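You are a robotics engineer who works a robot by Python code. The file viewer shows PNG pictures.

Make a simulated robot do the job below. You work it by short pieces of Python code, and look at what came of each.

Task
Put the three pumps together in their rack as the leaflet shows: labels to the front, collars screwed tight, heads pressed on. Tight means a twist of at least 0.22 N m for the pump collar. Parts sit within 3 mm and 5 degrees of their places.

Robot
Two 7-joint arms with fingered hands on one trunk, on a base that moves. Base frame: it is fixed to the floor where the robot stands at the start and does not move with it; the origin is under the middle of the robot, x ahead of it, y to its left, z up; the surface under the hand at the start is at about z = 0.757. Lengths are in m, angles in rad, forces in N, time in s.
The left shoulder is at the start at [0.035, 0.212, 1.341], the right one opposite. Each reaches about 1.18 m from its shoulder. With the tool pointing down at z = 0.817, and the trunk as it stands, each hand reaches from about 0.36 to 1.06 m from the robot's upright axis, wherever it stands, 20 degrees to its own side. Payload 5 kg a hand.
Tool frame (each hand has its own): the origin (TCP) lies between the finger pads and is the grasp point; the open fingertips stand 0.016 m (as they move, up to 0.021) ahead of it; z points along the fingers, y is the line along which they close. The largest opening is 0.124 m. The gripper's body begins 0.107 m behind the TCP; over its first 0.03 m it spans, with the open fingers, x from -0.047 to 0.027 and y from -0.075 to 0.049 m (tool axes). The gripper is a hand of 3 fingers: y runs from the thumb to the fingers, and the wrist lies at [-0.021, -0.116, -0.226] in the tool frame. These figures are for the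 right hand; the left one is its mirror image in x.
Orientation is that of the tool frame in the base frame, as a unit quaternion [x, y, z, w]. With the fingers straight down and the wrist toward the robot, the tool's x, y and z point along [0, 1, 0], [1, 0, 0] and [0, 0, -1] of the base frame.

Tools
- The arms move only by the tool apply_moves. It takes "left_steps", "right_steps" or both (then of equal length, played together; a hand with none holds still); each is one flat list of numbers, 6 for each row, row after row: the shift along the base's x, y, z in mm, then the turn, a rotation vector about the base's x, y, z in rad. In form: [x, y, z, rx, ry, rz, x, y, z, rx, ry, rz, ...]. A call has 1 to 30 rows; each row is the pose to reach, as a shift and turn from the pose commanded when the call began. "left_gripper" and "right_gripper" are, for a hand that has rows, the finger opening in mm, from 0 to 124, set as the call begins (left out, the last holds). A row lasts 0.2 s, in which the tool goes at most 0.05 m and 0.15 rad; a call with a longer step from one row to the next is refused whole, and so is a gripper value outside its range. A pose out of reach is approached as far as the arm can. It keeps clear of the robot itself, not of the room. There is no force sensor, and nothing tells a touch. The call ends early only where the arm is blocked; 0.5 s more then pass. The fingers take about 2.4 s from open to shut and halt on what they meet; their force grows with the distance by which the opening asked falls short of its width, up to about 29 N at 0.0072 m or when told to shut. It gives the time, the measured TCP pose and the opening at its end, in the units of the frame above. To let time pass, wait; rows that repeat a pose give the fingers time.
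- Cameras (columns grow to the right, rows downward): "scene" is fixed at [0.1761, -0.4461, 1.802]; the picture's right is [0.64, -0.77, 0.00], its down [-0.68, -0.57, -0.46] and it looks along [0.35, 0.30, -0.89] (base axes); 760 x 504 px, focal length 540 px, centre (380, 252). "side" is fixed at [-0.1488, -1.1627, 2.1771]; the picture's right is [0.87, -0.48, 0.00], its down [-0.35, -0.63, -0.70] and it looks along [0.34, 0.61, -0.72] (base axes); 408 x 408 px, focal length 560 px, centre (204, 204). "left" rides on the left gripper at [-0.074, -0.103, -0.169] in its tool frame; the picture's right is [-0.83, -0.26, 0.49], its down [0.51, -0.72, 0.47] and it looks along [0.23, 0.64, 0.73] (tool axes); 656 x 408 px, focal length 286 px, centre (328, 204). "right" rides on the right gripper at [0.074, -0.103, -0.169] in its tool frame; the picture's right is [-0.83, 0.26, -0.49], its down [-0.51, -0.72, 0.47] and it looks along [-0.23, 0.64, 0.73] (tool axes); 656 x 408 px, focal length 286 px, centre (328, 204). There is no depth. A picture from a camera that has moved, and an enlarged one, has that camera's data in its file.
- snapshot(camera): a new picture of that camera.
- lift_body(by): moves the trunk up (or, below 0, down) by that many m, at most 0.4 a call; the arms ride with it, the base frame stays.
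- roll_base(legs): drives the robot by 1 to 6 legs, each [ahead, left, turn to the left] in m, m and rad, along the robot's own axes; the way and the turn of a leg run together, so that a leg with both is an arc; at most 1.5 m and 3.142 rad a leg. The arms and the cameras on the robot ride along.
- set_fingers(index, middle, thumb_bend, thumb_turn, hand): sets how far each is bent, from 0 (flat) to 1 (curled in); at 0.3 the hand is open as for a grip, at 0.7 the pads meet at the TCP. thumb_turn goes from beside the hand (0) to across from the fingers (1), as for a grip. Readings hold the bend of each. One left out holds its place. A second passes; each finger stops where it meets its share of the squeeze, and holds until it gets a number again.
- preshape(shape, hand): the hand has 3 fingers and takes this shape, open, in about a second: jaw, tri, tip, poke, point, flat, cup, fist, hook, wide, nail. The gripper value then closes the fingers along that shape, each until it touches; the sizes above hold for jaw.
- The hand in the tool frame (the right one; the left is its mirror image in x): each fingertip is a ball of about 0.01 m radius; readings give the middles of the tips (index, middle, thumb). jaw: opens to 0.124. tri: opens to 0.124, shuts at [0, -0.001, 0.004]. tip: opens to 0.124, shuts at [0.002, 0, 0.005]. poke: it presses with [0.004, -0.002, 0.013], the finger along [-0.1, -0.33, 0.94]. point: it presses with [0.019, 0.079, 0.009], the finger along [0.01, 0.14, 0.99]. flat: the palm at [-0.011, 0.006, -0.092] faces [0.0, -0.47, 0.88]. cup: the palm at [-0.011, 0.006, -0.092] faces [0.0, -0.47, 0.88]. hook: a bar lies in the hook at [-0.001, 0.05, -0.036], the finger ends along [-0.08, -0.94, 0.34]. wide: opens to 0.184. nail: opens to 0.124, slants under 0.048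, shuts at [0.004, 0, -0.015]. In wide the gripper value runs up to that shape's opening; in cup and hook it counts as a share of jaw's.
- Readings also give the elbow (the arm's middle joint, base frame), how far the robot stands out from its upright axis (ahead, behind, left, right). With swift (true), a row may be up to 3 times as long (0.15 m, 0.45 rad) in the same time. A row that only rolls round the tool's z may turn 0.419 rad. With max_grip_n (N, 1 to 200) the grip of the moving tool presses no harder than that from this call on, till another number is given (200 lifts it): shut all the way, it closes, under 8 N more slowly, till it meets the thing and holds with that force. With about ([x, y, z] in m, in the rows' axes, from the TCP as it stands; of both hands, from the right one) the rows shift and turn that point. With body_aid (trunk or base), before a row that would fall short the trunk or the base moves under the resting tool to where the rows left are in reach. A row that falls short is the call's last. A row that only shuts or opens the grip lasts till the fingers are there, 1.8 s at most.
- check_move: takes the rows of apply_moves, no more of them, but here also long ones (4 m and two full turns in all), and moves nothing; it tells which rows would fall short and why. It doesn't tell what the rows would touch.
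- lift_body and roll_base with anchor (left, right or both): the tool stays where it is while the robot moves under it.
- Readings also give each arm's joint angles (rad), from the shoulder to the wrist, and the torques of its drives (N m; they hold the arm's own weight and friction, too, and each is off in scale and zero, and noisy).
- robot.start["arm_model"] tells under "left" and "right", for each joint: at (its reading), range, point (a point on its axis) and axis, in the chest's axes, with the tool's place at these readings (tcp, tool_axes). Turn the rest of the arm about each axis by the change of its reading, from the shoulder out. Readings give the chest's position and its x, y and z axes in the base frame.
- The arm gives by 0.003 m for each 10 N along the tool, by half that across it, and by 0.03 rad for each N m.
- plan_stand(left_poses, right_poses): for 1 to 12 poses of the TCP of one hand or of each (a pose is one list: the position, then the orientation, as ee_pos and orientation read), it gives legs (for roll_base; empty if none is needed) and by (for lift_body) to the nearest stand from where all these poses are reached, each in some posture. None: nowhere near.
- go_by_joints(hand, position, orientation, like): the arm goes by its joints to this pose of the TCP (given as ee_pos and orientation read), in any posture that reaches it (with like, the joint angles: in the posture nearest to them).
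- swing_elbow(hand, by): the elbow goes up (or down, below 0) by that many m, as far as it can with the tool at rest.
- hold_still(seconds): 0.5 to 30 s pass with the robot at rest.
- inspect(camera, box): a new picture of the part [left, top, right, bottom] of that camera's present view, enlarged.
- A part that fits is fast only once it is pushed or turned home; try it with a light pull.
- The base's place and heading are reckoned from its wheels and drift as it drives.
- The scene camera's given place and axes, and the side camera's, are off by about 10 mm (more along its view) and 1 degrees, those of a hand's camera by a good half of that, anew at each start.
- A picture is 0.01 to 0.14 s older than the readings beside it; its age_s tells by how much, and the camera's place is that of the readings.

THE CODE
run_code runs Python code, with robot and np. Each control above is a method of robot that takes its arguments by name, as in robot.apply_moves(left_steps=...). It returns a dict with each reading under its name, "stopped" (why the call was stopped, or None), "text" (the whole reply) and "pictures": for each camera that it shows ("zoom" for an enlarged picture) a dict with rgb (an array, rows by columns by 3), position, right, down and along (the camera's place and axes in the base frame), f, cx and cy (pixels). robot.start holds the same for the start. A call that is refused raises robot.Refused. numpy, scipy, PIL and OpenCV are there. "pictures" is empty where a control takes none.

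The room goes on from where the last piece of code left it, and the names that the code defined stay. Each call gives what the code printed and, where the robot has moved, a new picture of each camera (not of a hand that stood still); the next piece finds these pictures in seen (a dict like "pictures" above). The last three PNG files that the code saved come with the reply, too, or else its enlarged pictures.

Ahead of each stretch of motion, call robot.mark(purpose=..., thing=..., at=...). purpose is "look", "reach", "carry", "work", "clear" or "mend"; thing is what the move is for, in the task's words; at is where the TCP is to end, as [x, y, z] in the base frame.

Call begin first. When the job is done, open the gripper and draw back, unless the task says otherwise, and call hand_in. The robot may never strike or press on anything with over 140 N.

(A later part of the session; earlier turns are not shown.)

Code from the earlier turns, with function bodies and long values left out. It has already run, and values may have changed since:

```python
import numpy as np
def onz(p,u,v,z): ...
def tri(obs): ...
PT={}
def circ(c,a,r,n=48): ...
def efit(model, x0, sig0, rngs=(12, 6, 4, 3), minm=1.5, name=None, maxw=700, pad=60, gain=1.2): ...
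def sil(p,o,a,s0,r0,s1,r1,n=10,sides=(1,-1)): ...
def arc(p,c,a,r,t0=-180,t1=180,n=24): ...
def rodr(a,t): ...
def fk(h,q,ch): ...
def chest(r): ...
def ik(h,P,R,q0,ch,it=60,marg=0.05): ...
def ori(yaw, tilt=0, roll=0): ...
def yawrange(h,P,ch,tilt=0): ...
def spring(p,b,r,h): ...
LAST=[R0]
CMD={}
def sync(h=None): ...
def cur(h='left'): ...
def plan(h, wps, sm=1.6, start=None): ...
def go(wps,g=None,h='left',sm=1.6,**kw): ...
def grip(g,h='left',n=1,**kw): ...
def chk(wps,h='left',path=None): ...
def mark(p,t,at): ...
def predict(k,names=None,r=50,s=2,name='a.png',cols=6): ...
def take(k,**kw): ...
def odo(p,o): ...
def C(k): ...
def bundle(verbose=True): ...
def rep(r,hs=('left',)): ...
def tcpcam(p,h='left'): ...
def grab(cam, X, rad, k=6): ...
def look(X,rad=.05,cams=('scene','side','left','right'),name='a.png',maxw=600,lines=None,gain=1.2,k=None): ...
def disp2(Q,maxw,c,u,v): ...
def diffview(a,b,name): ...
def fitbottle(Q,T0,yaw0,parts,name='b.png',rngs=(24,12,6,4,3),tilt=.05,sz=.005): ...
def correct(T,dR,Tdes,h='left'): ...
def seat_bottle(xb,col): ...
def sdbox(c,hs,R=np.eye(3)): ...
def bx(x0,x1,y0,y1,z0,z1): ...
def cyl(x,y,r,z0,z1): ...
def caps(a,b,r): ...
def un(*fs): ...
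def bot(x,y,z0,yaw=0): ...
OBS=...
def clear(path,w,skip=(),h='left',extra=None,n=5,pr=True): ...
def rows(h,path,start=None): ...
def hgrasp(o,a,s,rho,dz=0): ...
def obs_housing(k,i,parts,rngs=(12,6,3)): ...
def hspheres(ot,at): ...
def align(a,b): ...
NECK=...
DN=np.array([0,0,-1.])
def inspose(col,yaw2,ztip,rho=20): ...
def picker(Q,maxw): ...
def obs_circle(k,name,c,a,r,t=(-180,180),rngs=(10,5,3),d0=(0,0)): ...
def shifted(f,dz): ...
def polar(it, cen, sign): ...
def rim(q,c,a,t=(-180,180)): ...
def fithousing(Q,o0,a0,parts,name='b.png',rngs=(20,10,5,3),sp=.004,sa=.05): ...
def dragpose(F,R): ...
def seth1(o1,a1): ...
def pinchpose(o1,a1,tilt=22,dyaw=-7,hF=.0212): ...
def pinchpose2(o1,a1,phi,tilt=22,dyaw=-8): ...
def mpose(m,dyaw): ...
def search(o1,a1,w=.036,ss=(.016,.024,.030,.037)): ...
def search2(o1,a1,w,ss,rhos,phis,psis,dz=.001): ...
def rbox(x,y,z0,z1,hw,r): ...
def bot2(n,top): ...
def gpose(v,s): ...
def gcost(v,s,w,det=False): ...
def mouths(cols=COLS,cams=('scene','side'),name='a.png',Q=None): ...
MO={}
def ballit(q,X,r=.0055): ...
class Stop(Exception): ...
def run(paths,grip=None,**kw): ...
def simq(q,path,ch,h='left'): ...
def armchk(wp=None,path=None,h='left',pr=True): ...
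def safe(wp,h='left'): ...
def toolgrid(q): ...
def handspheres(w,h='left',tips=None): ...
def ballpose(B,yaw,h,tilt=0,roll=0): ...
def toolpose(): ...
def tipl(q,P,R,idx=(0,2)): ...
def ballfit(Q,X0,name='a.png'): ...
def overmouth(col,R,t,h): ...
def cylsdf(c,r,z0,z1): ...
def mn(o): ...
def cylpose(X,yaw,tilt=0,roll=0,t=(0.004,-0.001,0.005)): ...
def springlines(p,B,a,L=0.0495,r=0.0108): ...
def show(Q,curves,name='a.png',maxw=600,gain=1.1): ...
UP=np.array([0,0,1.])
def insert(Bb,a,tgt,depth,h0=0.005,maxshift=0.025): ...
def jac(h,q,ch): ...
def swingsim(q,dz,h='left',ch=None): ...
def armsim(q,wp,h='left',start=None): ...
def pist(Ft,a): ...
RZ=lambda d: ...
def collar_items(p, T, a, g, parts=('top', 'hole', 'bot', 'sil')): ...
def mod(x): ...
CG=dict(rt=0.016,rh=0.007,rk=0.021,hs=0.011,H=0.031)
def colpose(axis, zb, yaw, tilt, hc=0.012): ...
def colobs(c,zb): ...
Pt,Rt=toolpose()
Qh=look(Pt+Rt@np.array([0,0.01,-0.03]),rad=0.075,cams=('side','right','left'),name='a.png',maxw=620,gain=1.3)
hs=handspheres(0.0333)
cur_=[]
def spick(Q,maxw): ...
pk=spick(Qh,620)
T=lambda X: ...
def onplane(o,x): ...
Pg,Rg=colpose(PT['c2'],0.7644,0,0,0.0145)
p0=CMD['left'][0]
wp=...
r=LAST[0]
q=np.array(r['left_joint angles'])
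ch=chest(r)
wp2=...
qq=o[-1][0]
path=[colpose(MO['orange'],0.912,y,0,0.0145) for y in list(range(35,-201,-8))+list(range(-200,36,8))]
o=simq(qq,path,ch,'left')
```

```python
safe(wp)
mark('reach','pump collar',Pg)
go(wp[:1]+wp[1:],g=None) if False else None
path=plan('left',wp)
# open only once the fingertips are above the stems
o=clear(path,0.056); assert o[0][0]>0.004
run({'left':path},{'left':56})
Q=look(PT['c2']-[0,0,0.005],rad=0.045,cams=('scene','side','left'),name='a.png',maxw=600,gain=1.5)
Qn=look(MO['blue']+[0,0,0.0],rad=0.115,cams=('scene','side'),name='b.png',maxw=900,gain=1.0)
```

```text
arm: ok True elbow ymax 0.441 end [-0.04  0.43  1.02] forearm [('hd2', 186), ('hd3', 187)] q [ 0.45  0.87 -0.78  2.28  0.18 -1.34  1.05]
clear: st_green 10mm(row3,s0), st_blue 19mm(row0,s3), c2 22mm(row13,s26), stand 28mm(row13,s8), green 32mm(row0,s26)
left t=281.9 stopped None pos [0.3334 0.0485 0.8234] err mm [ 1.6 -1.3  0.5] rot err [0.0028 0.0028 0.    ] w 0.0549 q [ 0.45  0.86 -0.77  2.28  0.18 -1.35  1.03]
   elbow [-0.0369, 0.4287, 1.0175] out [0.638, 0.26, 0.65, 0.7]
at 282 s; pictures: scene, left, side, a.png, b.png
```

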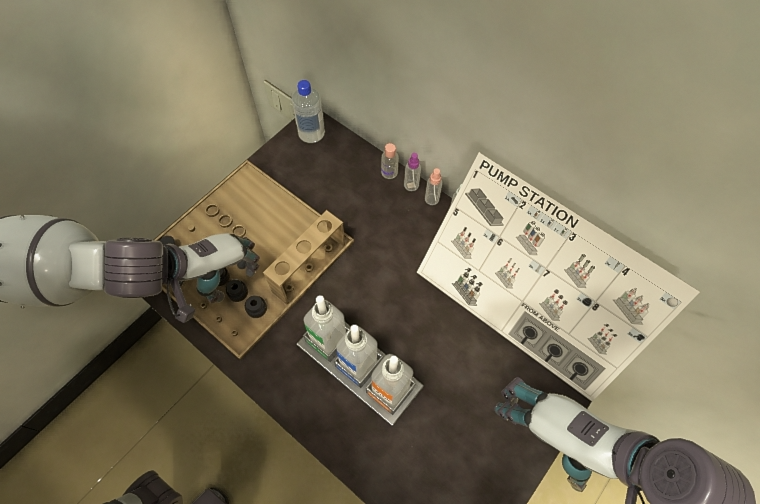

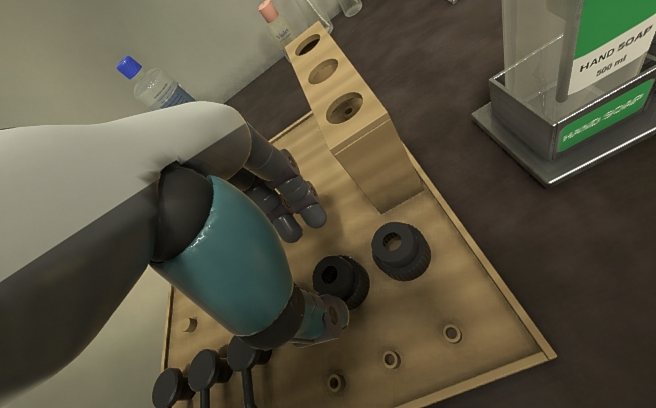

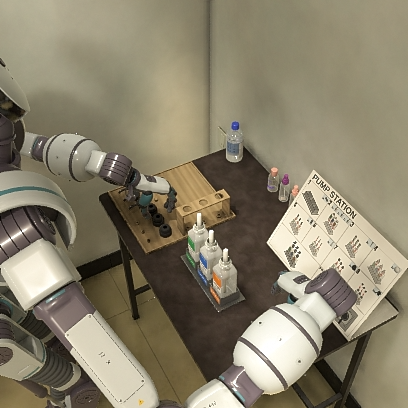

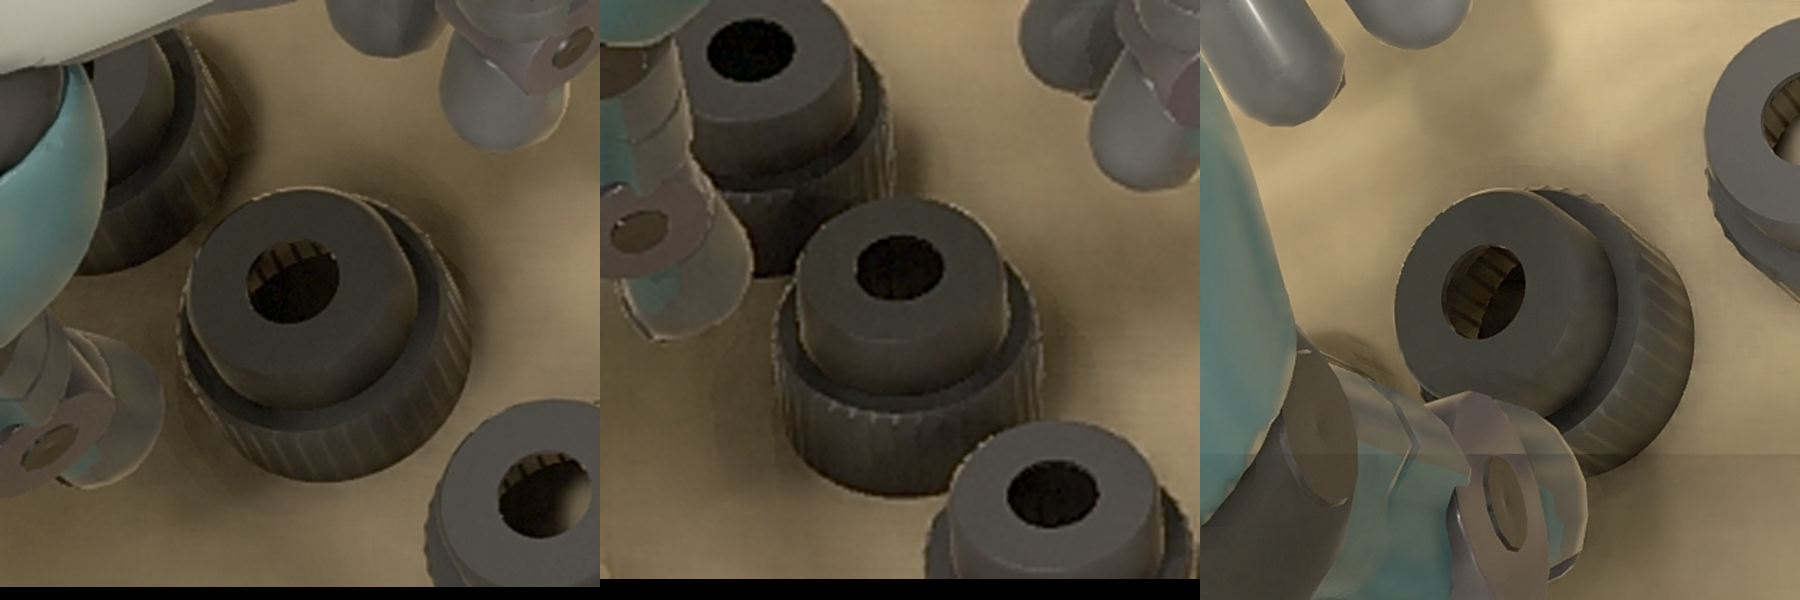

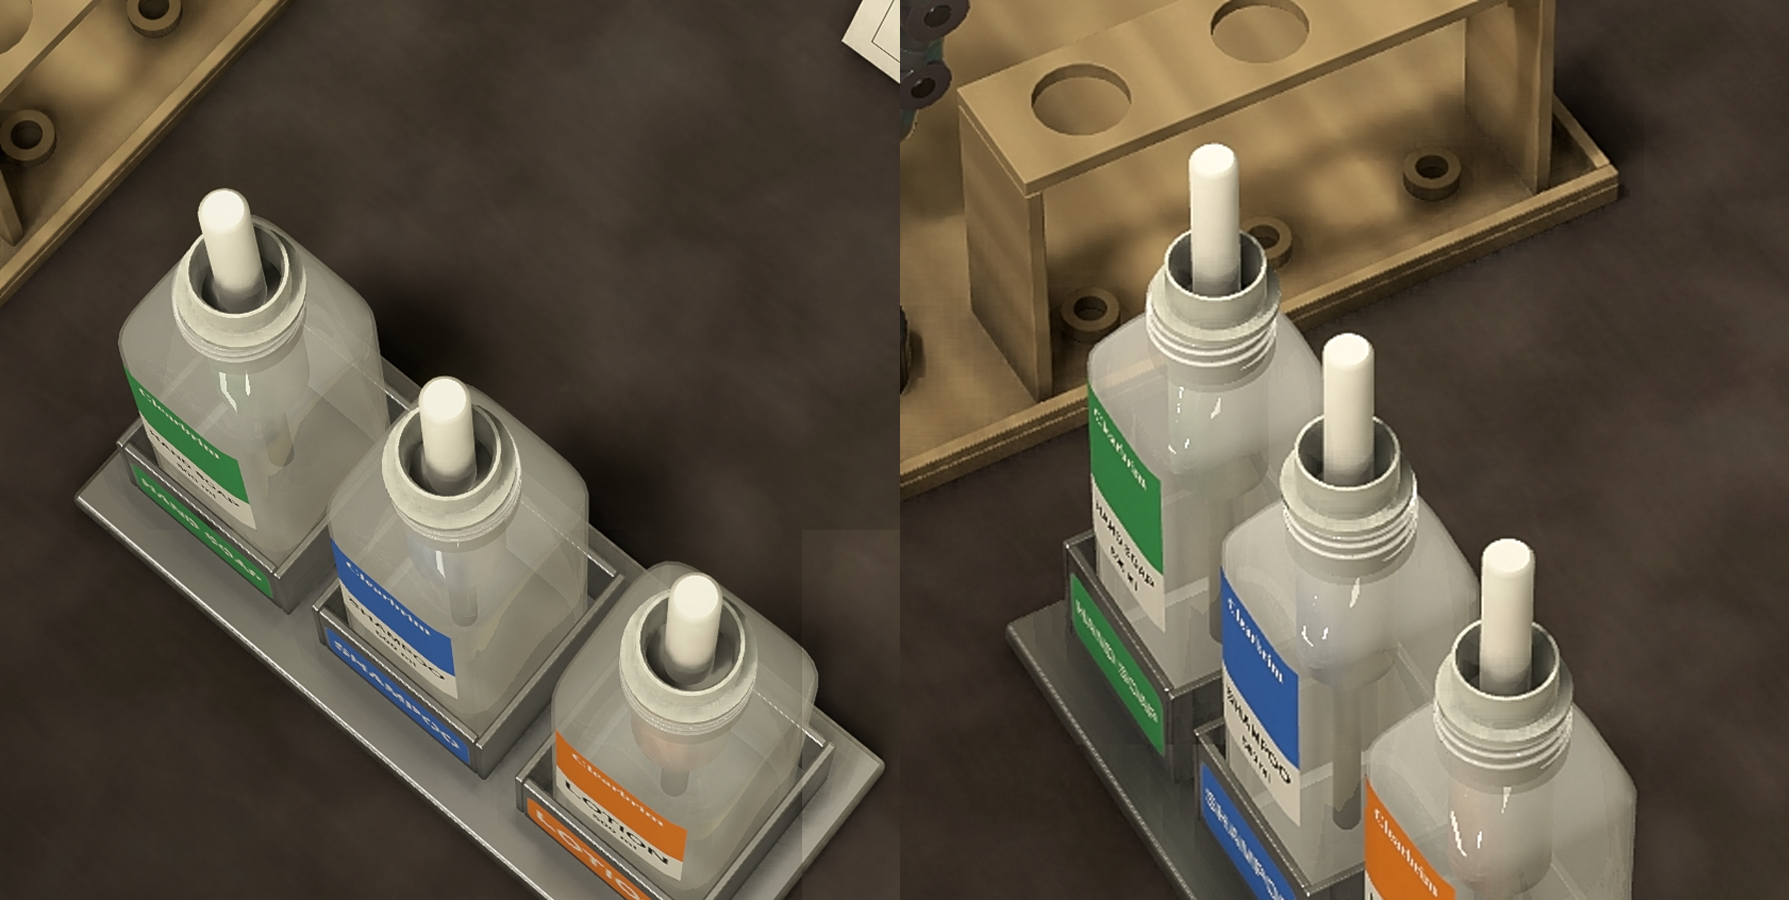

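```python
REF=look(np.array([0.373,-0.237,0.84]),rad=0.17,cams=('scene','side','right'),name='c.png',maxw=600,gain=1.0)
ST={}
def stemfit(Q,c,X0,name=None):
    def mod(x):
        it=[]
        for p in Q.values():
            it+=sil(p,x[:3],DN,0.003,x[3],0.02,x[3],10)
            it+=arc(p,x[:3]-[0,0,0.0003],UP,x[3]-0.0009,120,240,10)
        return it
    return efit(mod,np.r_[X0,0.0063],np.array([.002,.002,.001,.0005]),rngs=(6,4,3),name=name)
for c in MO:
    Qs=look(MO[c]+[0,0,0.025],rad=0.035,cams=('scene','side')+(('right',) if c=='orange' else ()),name='b.png')
    x=stemfit(Qs,c,np.r_[MO[c][:2],0.9784],name='b.png'); ST[c]=x[:3]; print(c,x,MO[c],NECK[c])
pk=picker(Q,600); print(tri([pk('scene',293,281),pk('side',900,268),pk('left',1483,292)]))
Pt,Rt=toolpose(); print(Pt-CMD['left'][0])
go([(Pg+[0,0,0.012],Rg,0.015),(Pg,Rg,0.008)])
grip(0,max_grip_n=15)
print(LAST[0]['left_fingertips'])
mark('carry','pump collar (to orange bottle)',MO['orange']+[0,0,-0.005])
go([(Pg+[0,0,0.03],Rg,0.01)])
print(LAST[0]['left_fingertips'])
Q=look(PT['c2']+[0,0,0.02],rad=0.045,cams=('scene','side','left'),name='a.png',maxw=600,gain=1.5)
```

```text
fit: n=60/60 med=0.33px inl=1.00
green [ 0.3769 -0.1596  0.9784  0.0065] [ 0.3755 -0.1605  0.9382] [ 0.3757 -0.1584  0.9243]
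 fit: n=60/60 med=0.30px inl=0.98
blue [ 0.3749 -0.2356  0.9783  0.0065] [ 0.3747 -0.2354  0.938 ] [ 0.3741 -0.2367  0.9243]
 fit: n=90/90 med=0.39px inl=0.98
orange [ 0.3759 -0.315   0.9788  0.0065] [ 0.3752 -0.3152  0.9378] [ 0.3744 -0.3161  0.9243]
(array([0.3309, 0.0529, 0.7955]), [np.float64(0.0002300331089036598), np.float64(8.139027810478289e-05), np.float64(0.00015212827370613845)])
[ 0.0006 -0.0005  0.0005]
left t=283.2 stopped None pos [0.3332 0.0499 0.7829] err mm [1.4 0.1 0. ] rot err [0.0028 0.0028 0.    ] w 0.0549 q [ 0.41  0.85 -0.8   2.21  0.13 -1.28  1.05]
   elbow [-0.0473, 0.4257, 1.0151] out [0.637, 0.26, 0.645, 0.7]
left t=284.9 stopped None pos [0.3331 0.05   0.7831] err mm [1.3 0.2 0.2] rot err [0.0028 0.0028 0.    ] w 0.0325 q [ 0.41  0.85 -0.8   2.21  0.13 -1.28  1.05]
   elbow [-0.0473, 0.4257, 1.0151] out [0.637, 0.26, 0.645, 0.7]
[[-0.0088, 0.0229, 0.005], [0.0143, 0.0239, 0.0056], [-0.0001, -0.0298, 0.0036]]
left t=286.2 stopped None pos [0.3318 0.0504 0.8119] err mm [ 0.   0.6 -1. ] rot err [0.0028 0.0028 0.    ] w 0.032 q [ 0.43  0.86 -0.77  2.26  0.17 -1.33  1.04]
   elbow [-0.0423, 0.4289, 1.0206] out [0.637, 0.26, 0.65, 0.7]
[[-0.0088, 0.0229, 0.005], [0.0154, 0.0249, 0.0046], [-0.0001, -0.0298, 0.0036]]
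at 286 s; pictures: scene, left, side, c.png, b.png, a.png
```

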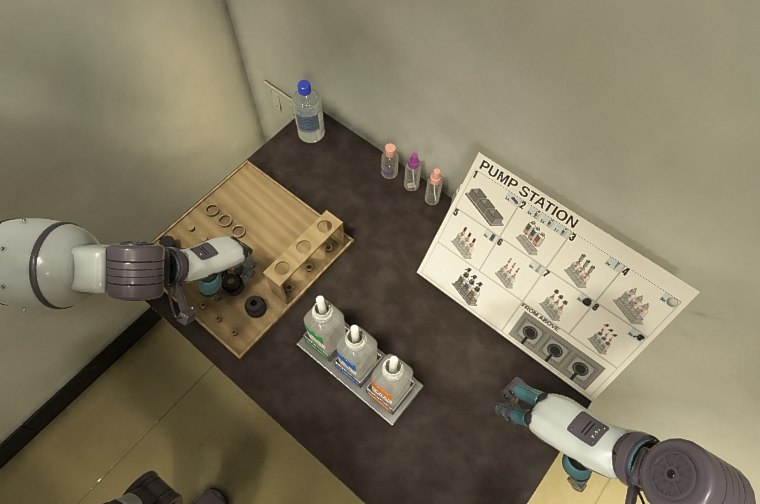

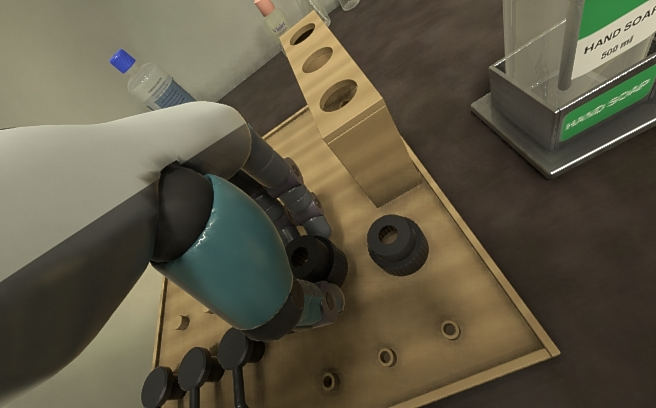

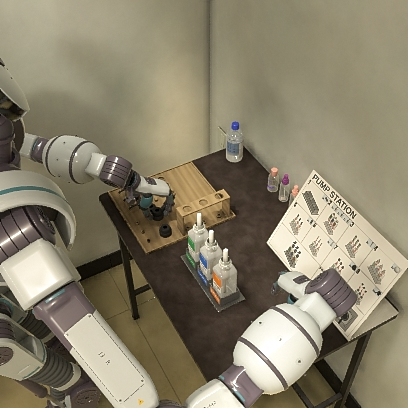

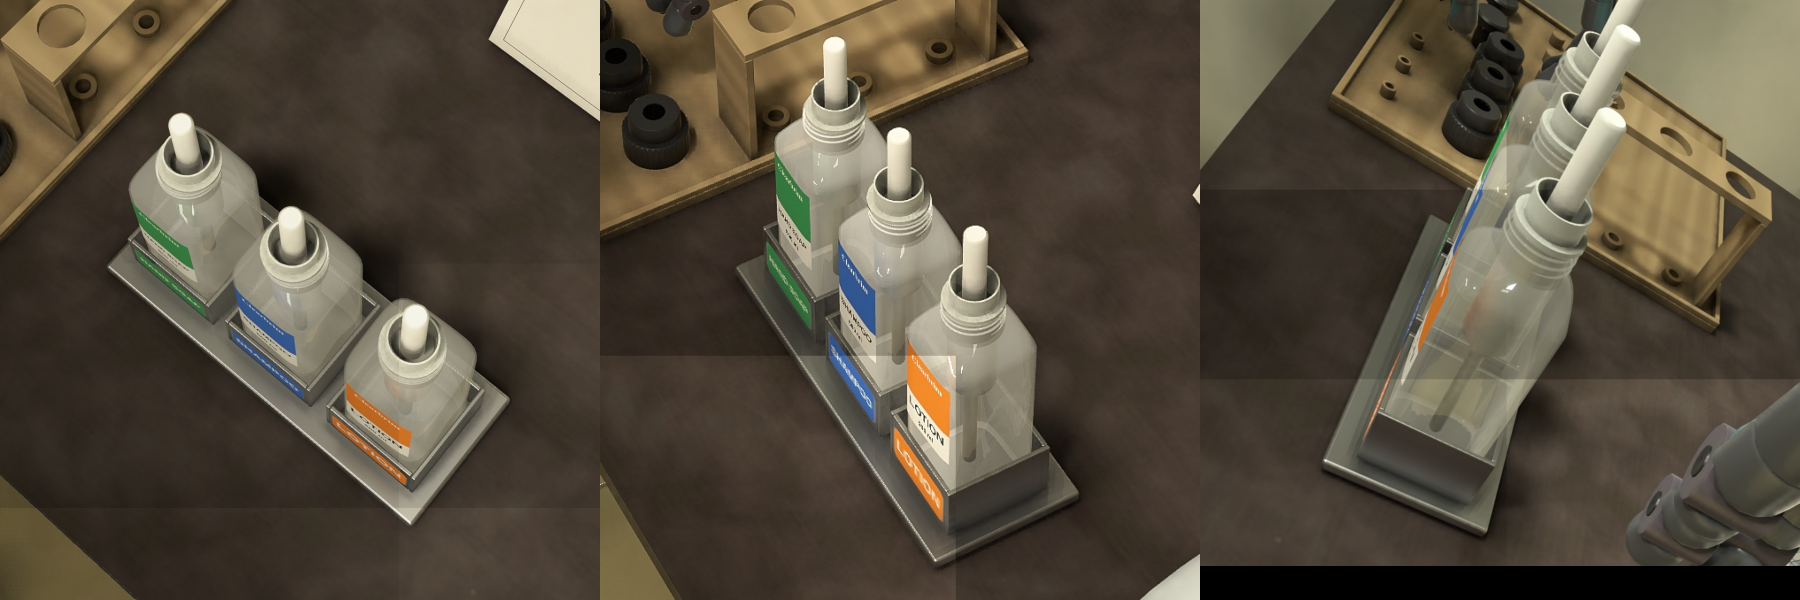

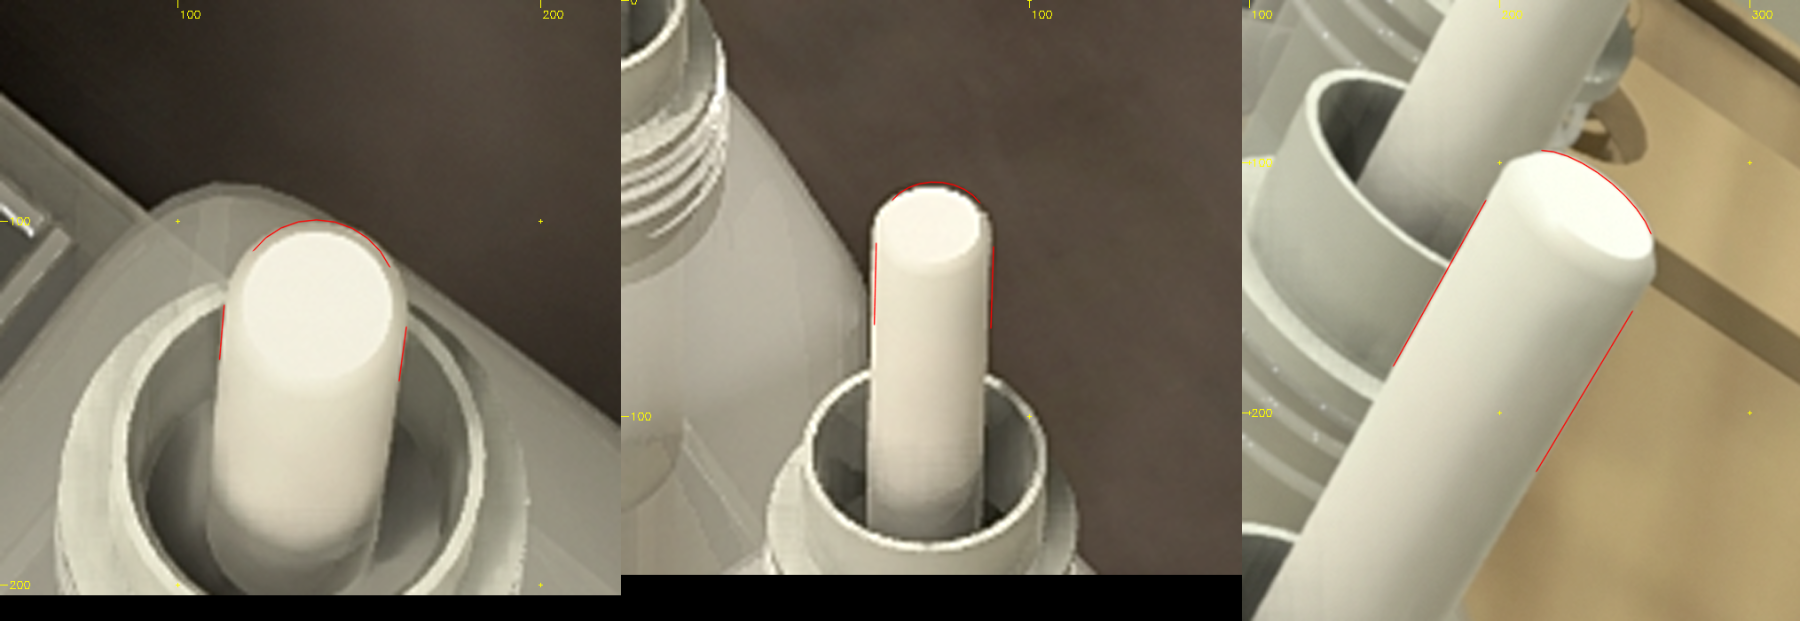

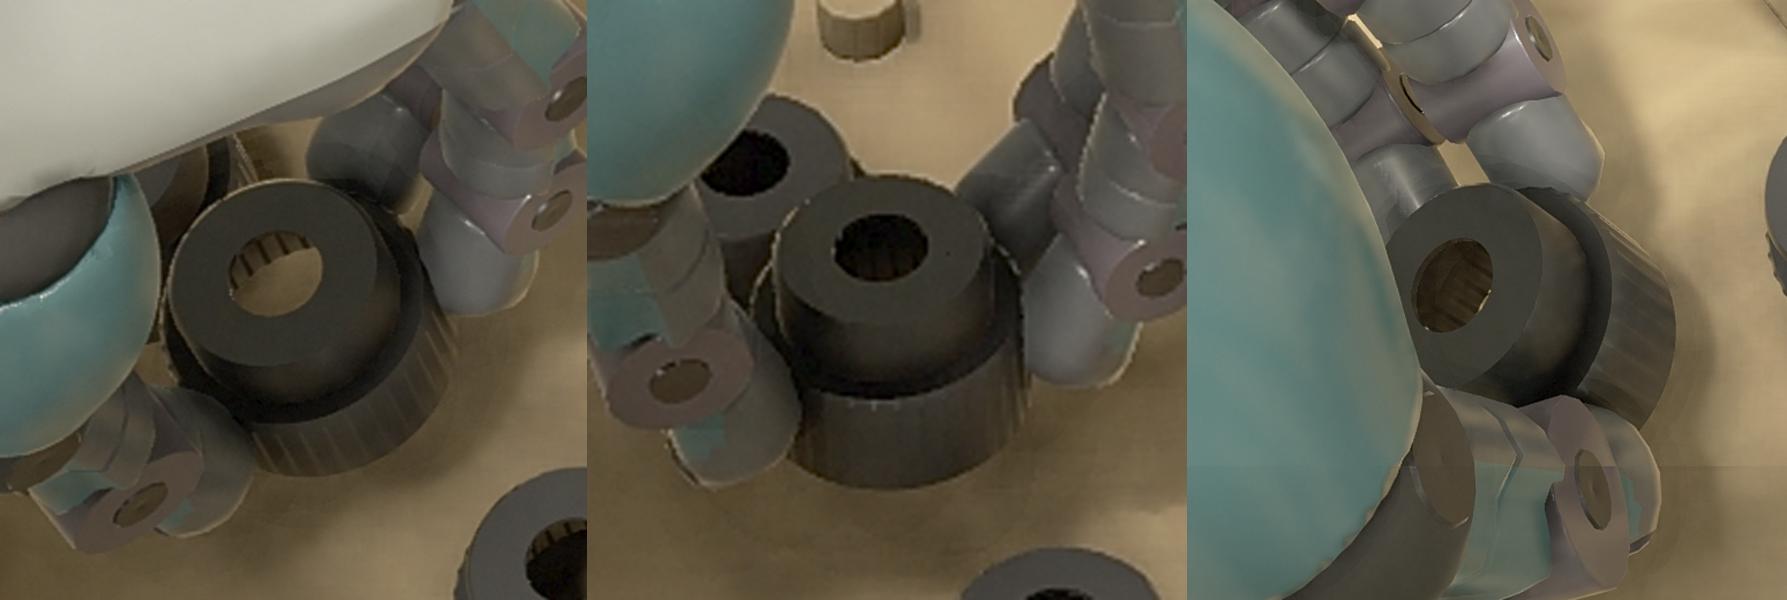

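```python
def axv(u,v): a=np.array([u,v,1.]); return a/np.linalg.norm(a)
def colfit(Q,T0,a0=UP,parts=None,name='a.png',sp=0.003,sa=0.1,rngs=(12,6,4,3),gain=1.8):
    parts=parts or {}
    def mod(x):
        it=[]
        for c,p in Q.items(): it+=collar_items(p,x[:3],axv(x[3],x[4]),CG,parts.get(c,('top','hole','bot','sil','sh')))
        return it
    x=efit(mod,np.r_[T0,a0[0]/a0[2],a0[1]/a0[2]],np.array([sp]*3+[sa]*2),rngs=rngs,minm=0.8,name=name,maxw=600,gain=gain,pad=30)
    return x[:3],axv(x[3],x[4])
pk=picker(Q,600); T0=tri([pk('scene',275,273),pk('side',881,248),pk('left',1454,286)]); print(T0)
Tc,ac=colfit(Q,T0[0]); Pt,Rt=toolpose()
print(Tc,ac,'tool',Rt.T@(Tc-Pt),Rt.T@ac)
show(Q,[circ(Tc,ac,0.016),circ(Tc,ac,0.007),circ(Tc-ac*0.031,ac,0.021),circ(Tc-ac*0.011,ac,0.021)],maxw=620,gain=1.6,name='b.png')
```

```text
(array([0.3305, 0.0535, 0.8249]), [np.float64(0.0001998182152678922), np.float64(0.000942858192772344), np.float64(0.0010974294989310835)])
 fit: n=358/396 med=0.96px inl=0.66
[0.3299 0.0529 0.826 ] [-0.0243 -0.0126  0.9996] tool [ 0.0031 -0.0016 -0.0138] [-0.0104 -0.0254 -0.9996]
at 286 s; pictures: a.png, b.png
```

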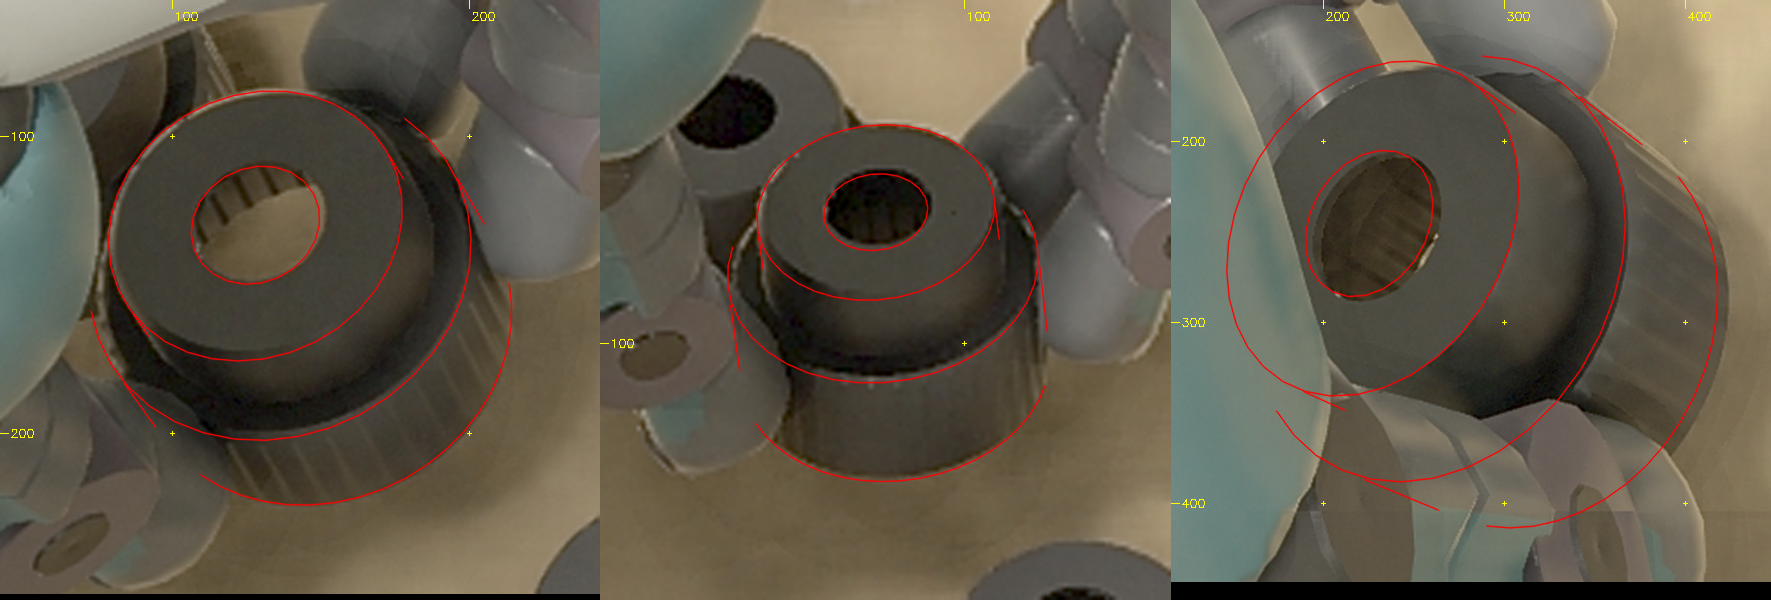

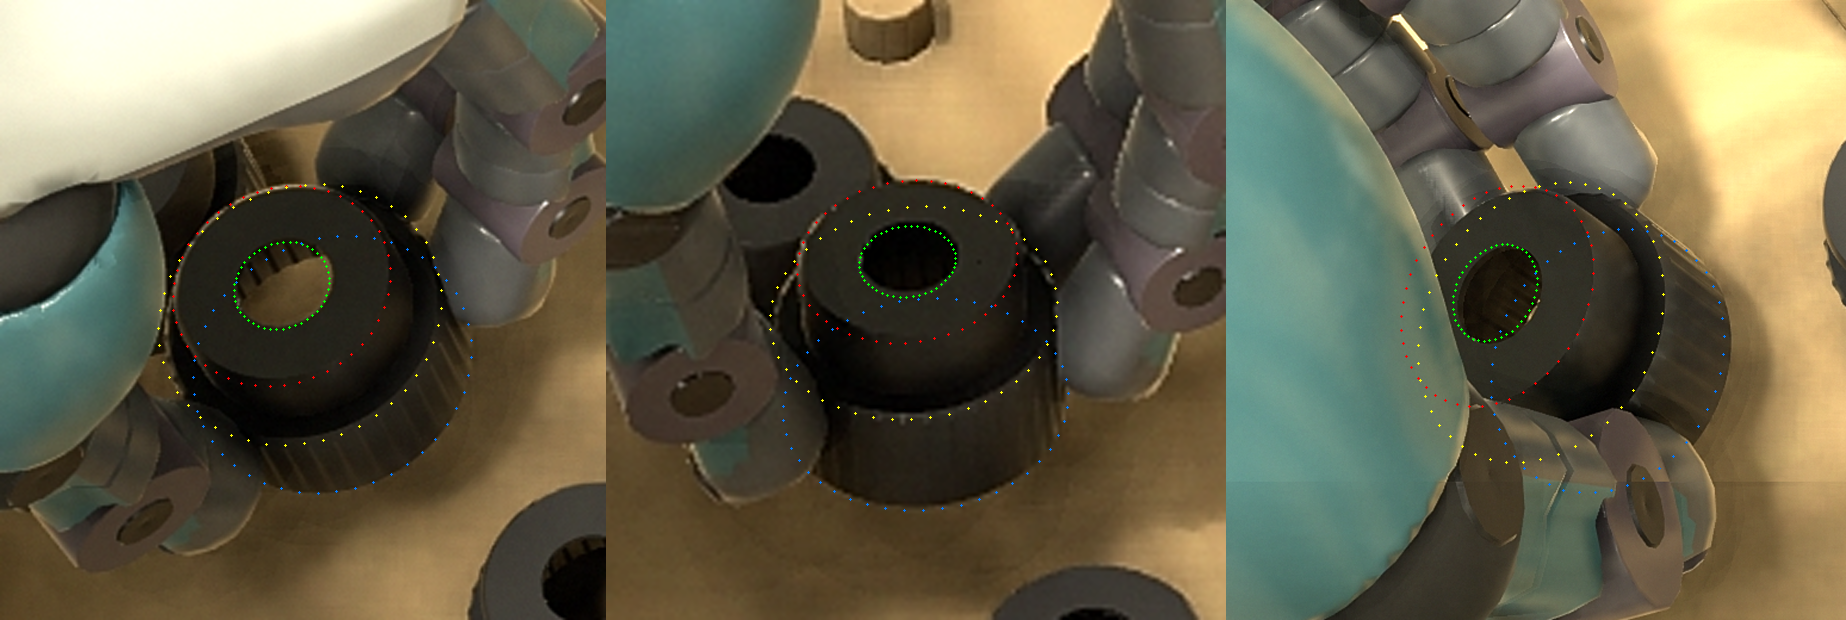

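```python
ct=Rt.T@(Tc-Pt); cat=Rt.T@ac
def colhand(Tw,yaw,tilt=0):
    # hand pose that puts the collar's top centre at Tw with its axis upright
    R=ori(yaw,tilt); R=align(R@cat,UP)@R
    return np.array(Tw)-R@ct,R
P1,R1=colhand(ST['orange']+[0,0,0.008+0.031],15)
p0=CMD['left'][0]
exc=np.array([[0.003+0.012*np.cos(t),-0.001+0.012*np.sin(t),0.008,0.010] for t in np.linspace(0,2*np.pi,8,endpoint=False)])
wp=[(p0+[0,0,0.05],None,0.03),(np.array([0.33,0.0,0.97]),None,0.045),(np.array([0.35,-0.14,1.03]),ori(8),0.045),(P1+[-0.003,0.03,0.02],R1,0.04),(P1,R1,0.02)]
safe(wp)
o=clear(plan('left',wp),0.033,skip=('c2',),extra=exc); assert o[0][0]>0.005
mark('carry','pump collar (to orange bottle)',P1-[0,0,0.068])
go(wp); del OBS['c2']
print(LAST[0]['left_fingertips'])
Q=look(ST['orange']+[0,0,0.012],rad=0.045,cams=('scene','side','right','left'),name='a.png',maxw=450,gain=1.4)
```

```text
arm: ok True elbow ymax 0.434 end [0.32 0.11 1.16] forearm [('st_green', 137), ('st_blue', 154)] q [ 1.42  0.13 -1.45  1.96  0.6  -1.99  1.84]
clear: st_orange 8mm(row14,s59), c3 23mm(row0,s63), c1 23mm(row0,s59), stand 27mm(row0,s8), st_blue 29mm(row10,s61)
left t=289.9 stopped None pos [ 0.3778 -0.3181  1.0035] err mm [-0.1 -0.3 -0.5] rot err [ 0.0048  0.0023 -0.0009] w 0.0318 q [ 1.65  0.13 -1.65  1.95  0.81 -1.84  2.03]
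   elbow [0.3453, 0.111, 1.2514] out [0.638, 0.26, 0.314, 0.7]
[[-0.0088, 0.0229, 0.005], [0.0154, 0.0249, 0.0046], [0.0004, -0.0292, 0.0028]]
at 290 s; pictures: scene, left, side, a.png
```

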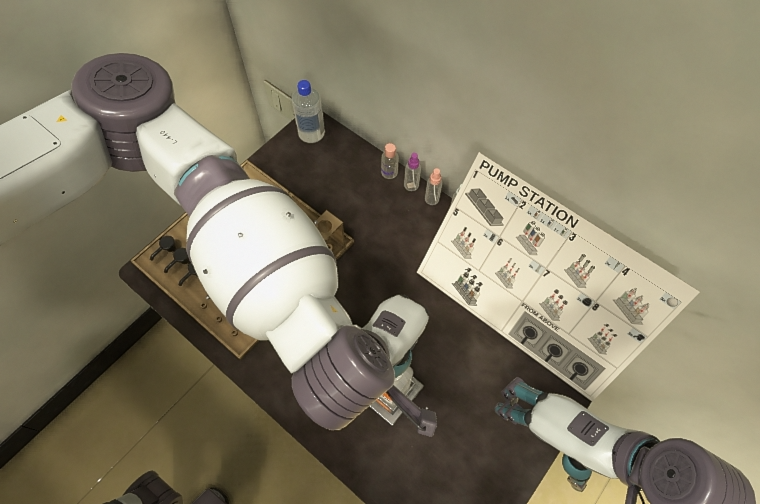

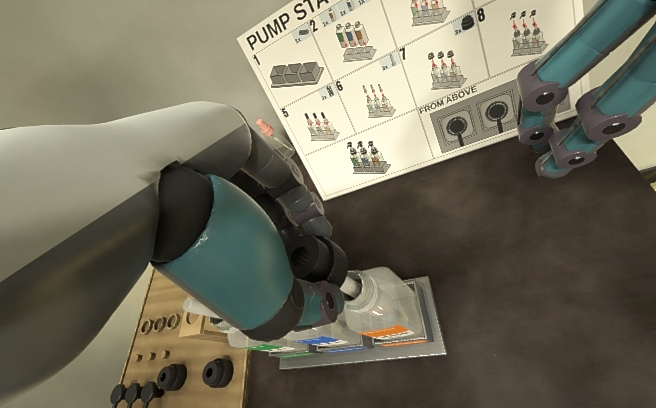

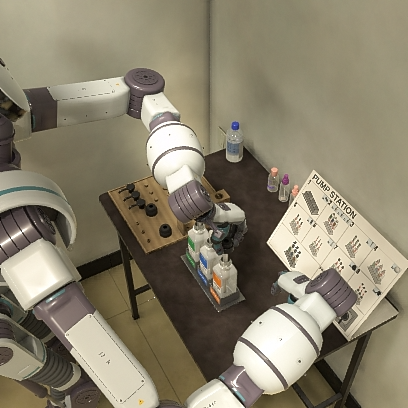

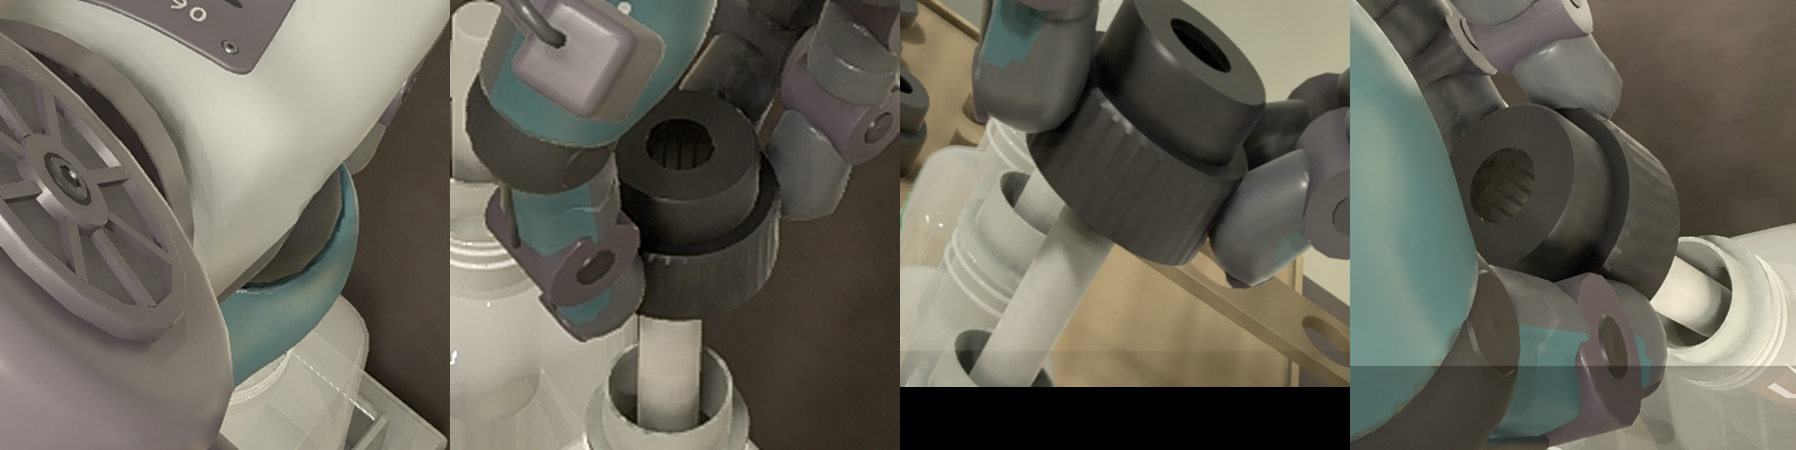

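```python
pk=picker(Q,450); T0=tri([pk('side',681,144),pk('right',1200,46),pk('left',1503,185)]); print(T0)
Qs={k:Q[k] for k in ('side','right','left')}
Tc,ac=colfit(Qs,T0[0],parts={'left':('hole','top'),'side':('top','hole','bot','sh'),'right':('top','hole','bot','sh','sil')})
Pt,Rt=toolpose()
print(Tc,ac,'tool',Rt.T@(Tc-Pt),Rt.T@ac, ST['orange'])
show(Qs,[circ(Tc,ac,0.016),circ(Tc,ac,0.007),circ(Tc-ac*0.031,ac,0.021),np.vstack([circ(ST['orange']-[0,0,0.025],UP,0.0065,24),circ(MO['orange'],UP,0.0138)])],maxw=620,gain=1.6,name='b.png')
```

```text
(array([ 0.3766, -0.3147,  1.0161]), [np.float64(0.00032684690462111363), np.float64(0.0005018590918549276), np.float64(0.000668050212666282)])
 fit: n=262/296 med=0.89px inl=0.72
[ 0.3767 -0.3151  1.0166] [0.0264 0.0364 0.999 ] tool [ 0.0028 -0.0004 -0.0128] [ 0.0211  0.0087 -0.9997] [ 0.3759 -0.315   0.9788]
at 290 s; pictures: a.png, b.png
```

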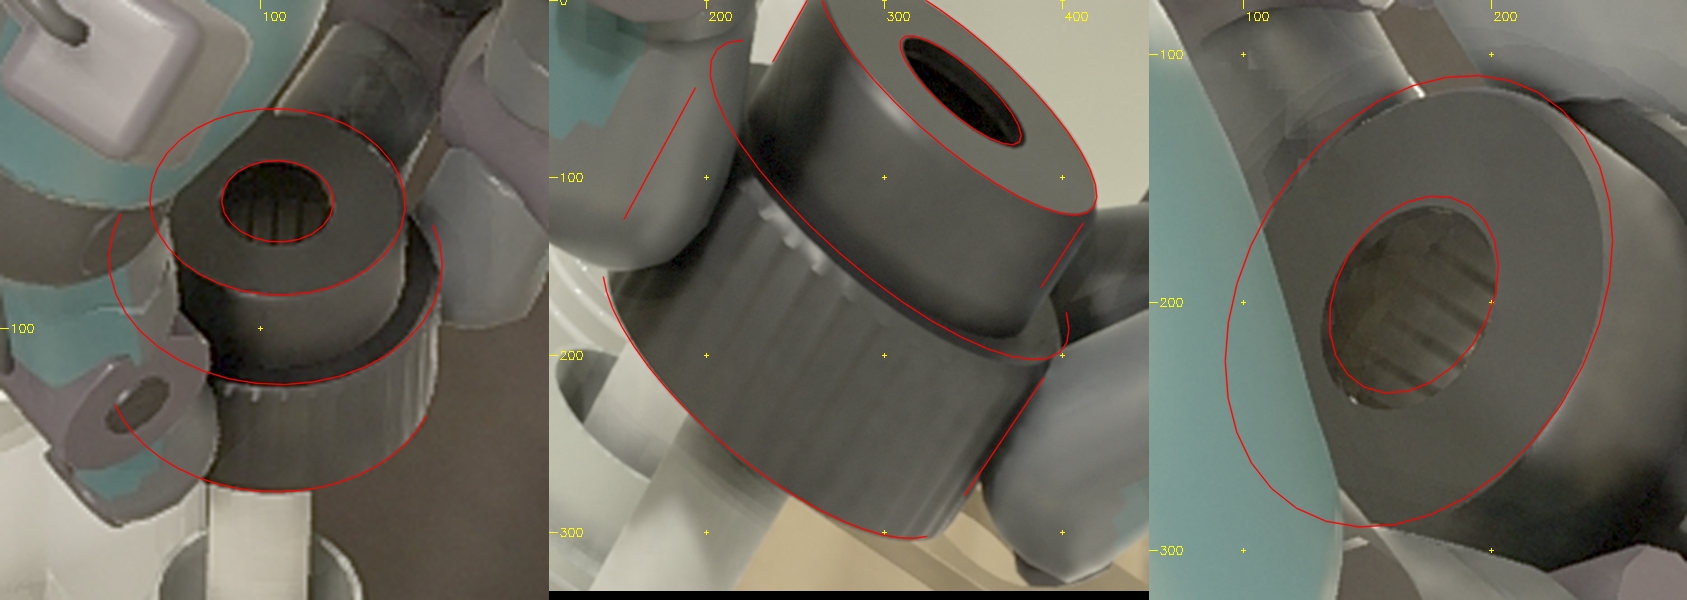

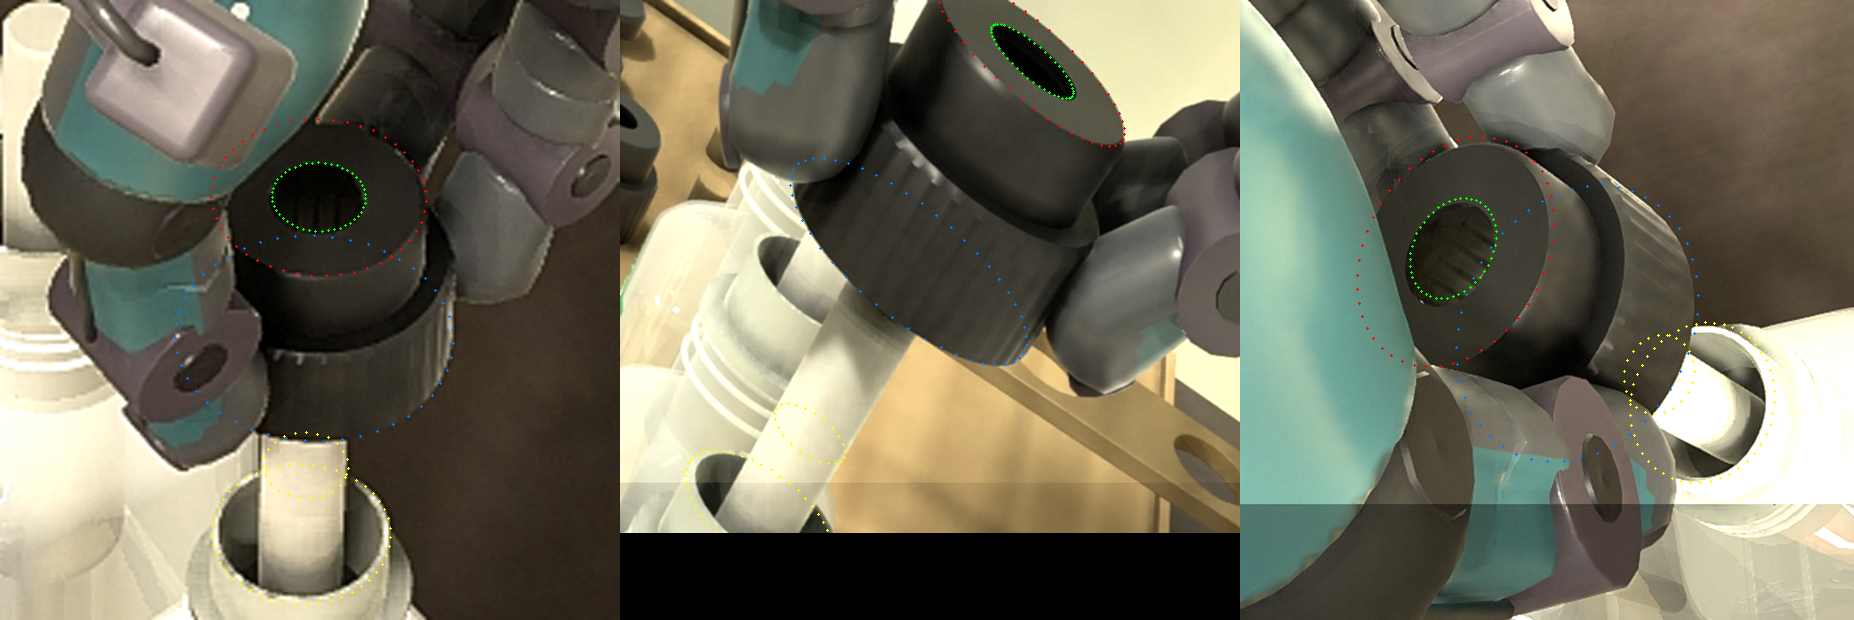

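```python
a_est=axv(0.018,0.024)
Pn,Rn=correct(Tc,align(a_est,UP),np.array([0.3756,-0.3150,0.982]))
print(Pn-CMD['left'][0])
go([(Pn+[0,0,0.015],Rn,0.012,0.03),(Pn,Rn,0.008)],sm=0.8)
Q=look(ST['orange']+[0,0,-0.01],rad=0.04,cams=('side','right','left'),name='a.png',maxw=600,gain=1.4)
Tc,ac=colfit(Q,np.array([0.3756,-0.3150,0.982]),parts={'left':('hole','top'),'side':('top','hole','bot','sh'),'right':('top','hole','bot','sh','sil')},name='b.png',rngs=(8,5,3))
print(Tc,ac)
```

```text
[-0.0009  0.0005 -0.0347]
left t=291.4 stopped None pos [ 0.3787 -0.3176  0.9692] err mm [ 1.7 -0.3 -0.1] rot err [ 0.0043  0.0048 -0.0009] w 0.0318 q [ 1.62  0.12 -1.7   1.93  0.76 -1.82  2.04]
   elbow [0.3427, 0.1044, 1.2385] out [0.637, 0.26, 0.309, 0.7]
 fit: n=275/296 med=1.03px inl=0.64
[ 0.3756 -0.3151  0.9821] [-0.0021  0.0132  0.9999]
at 291 s; pictures: scene, left, side, a.png, b.png
```

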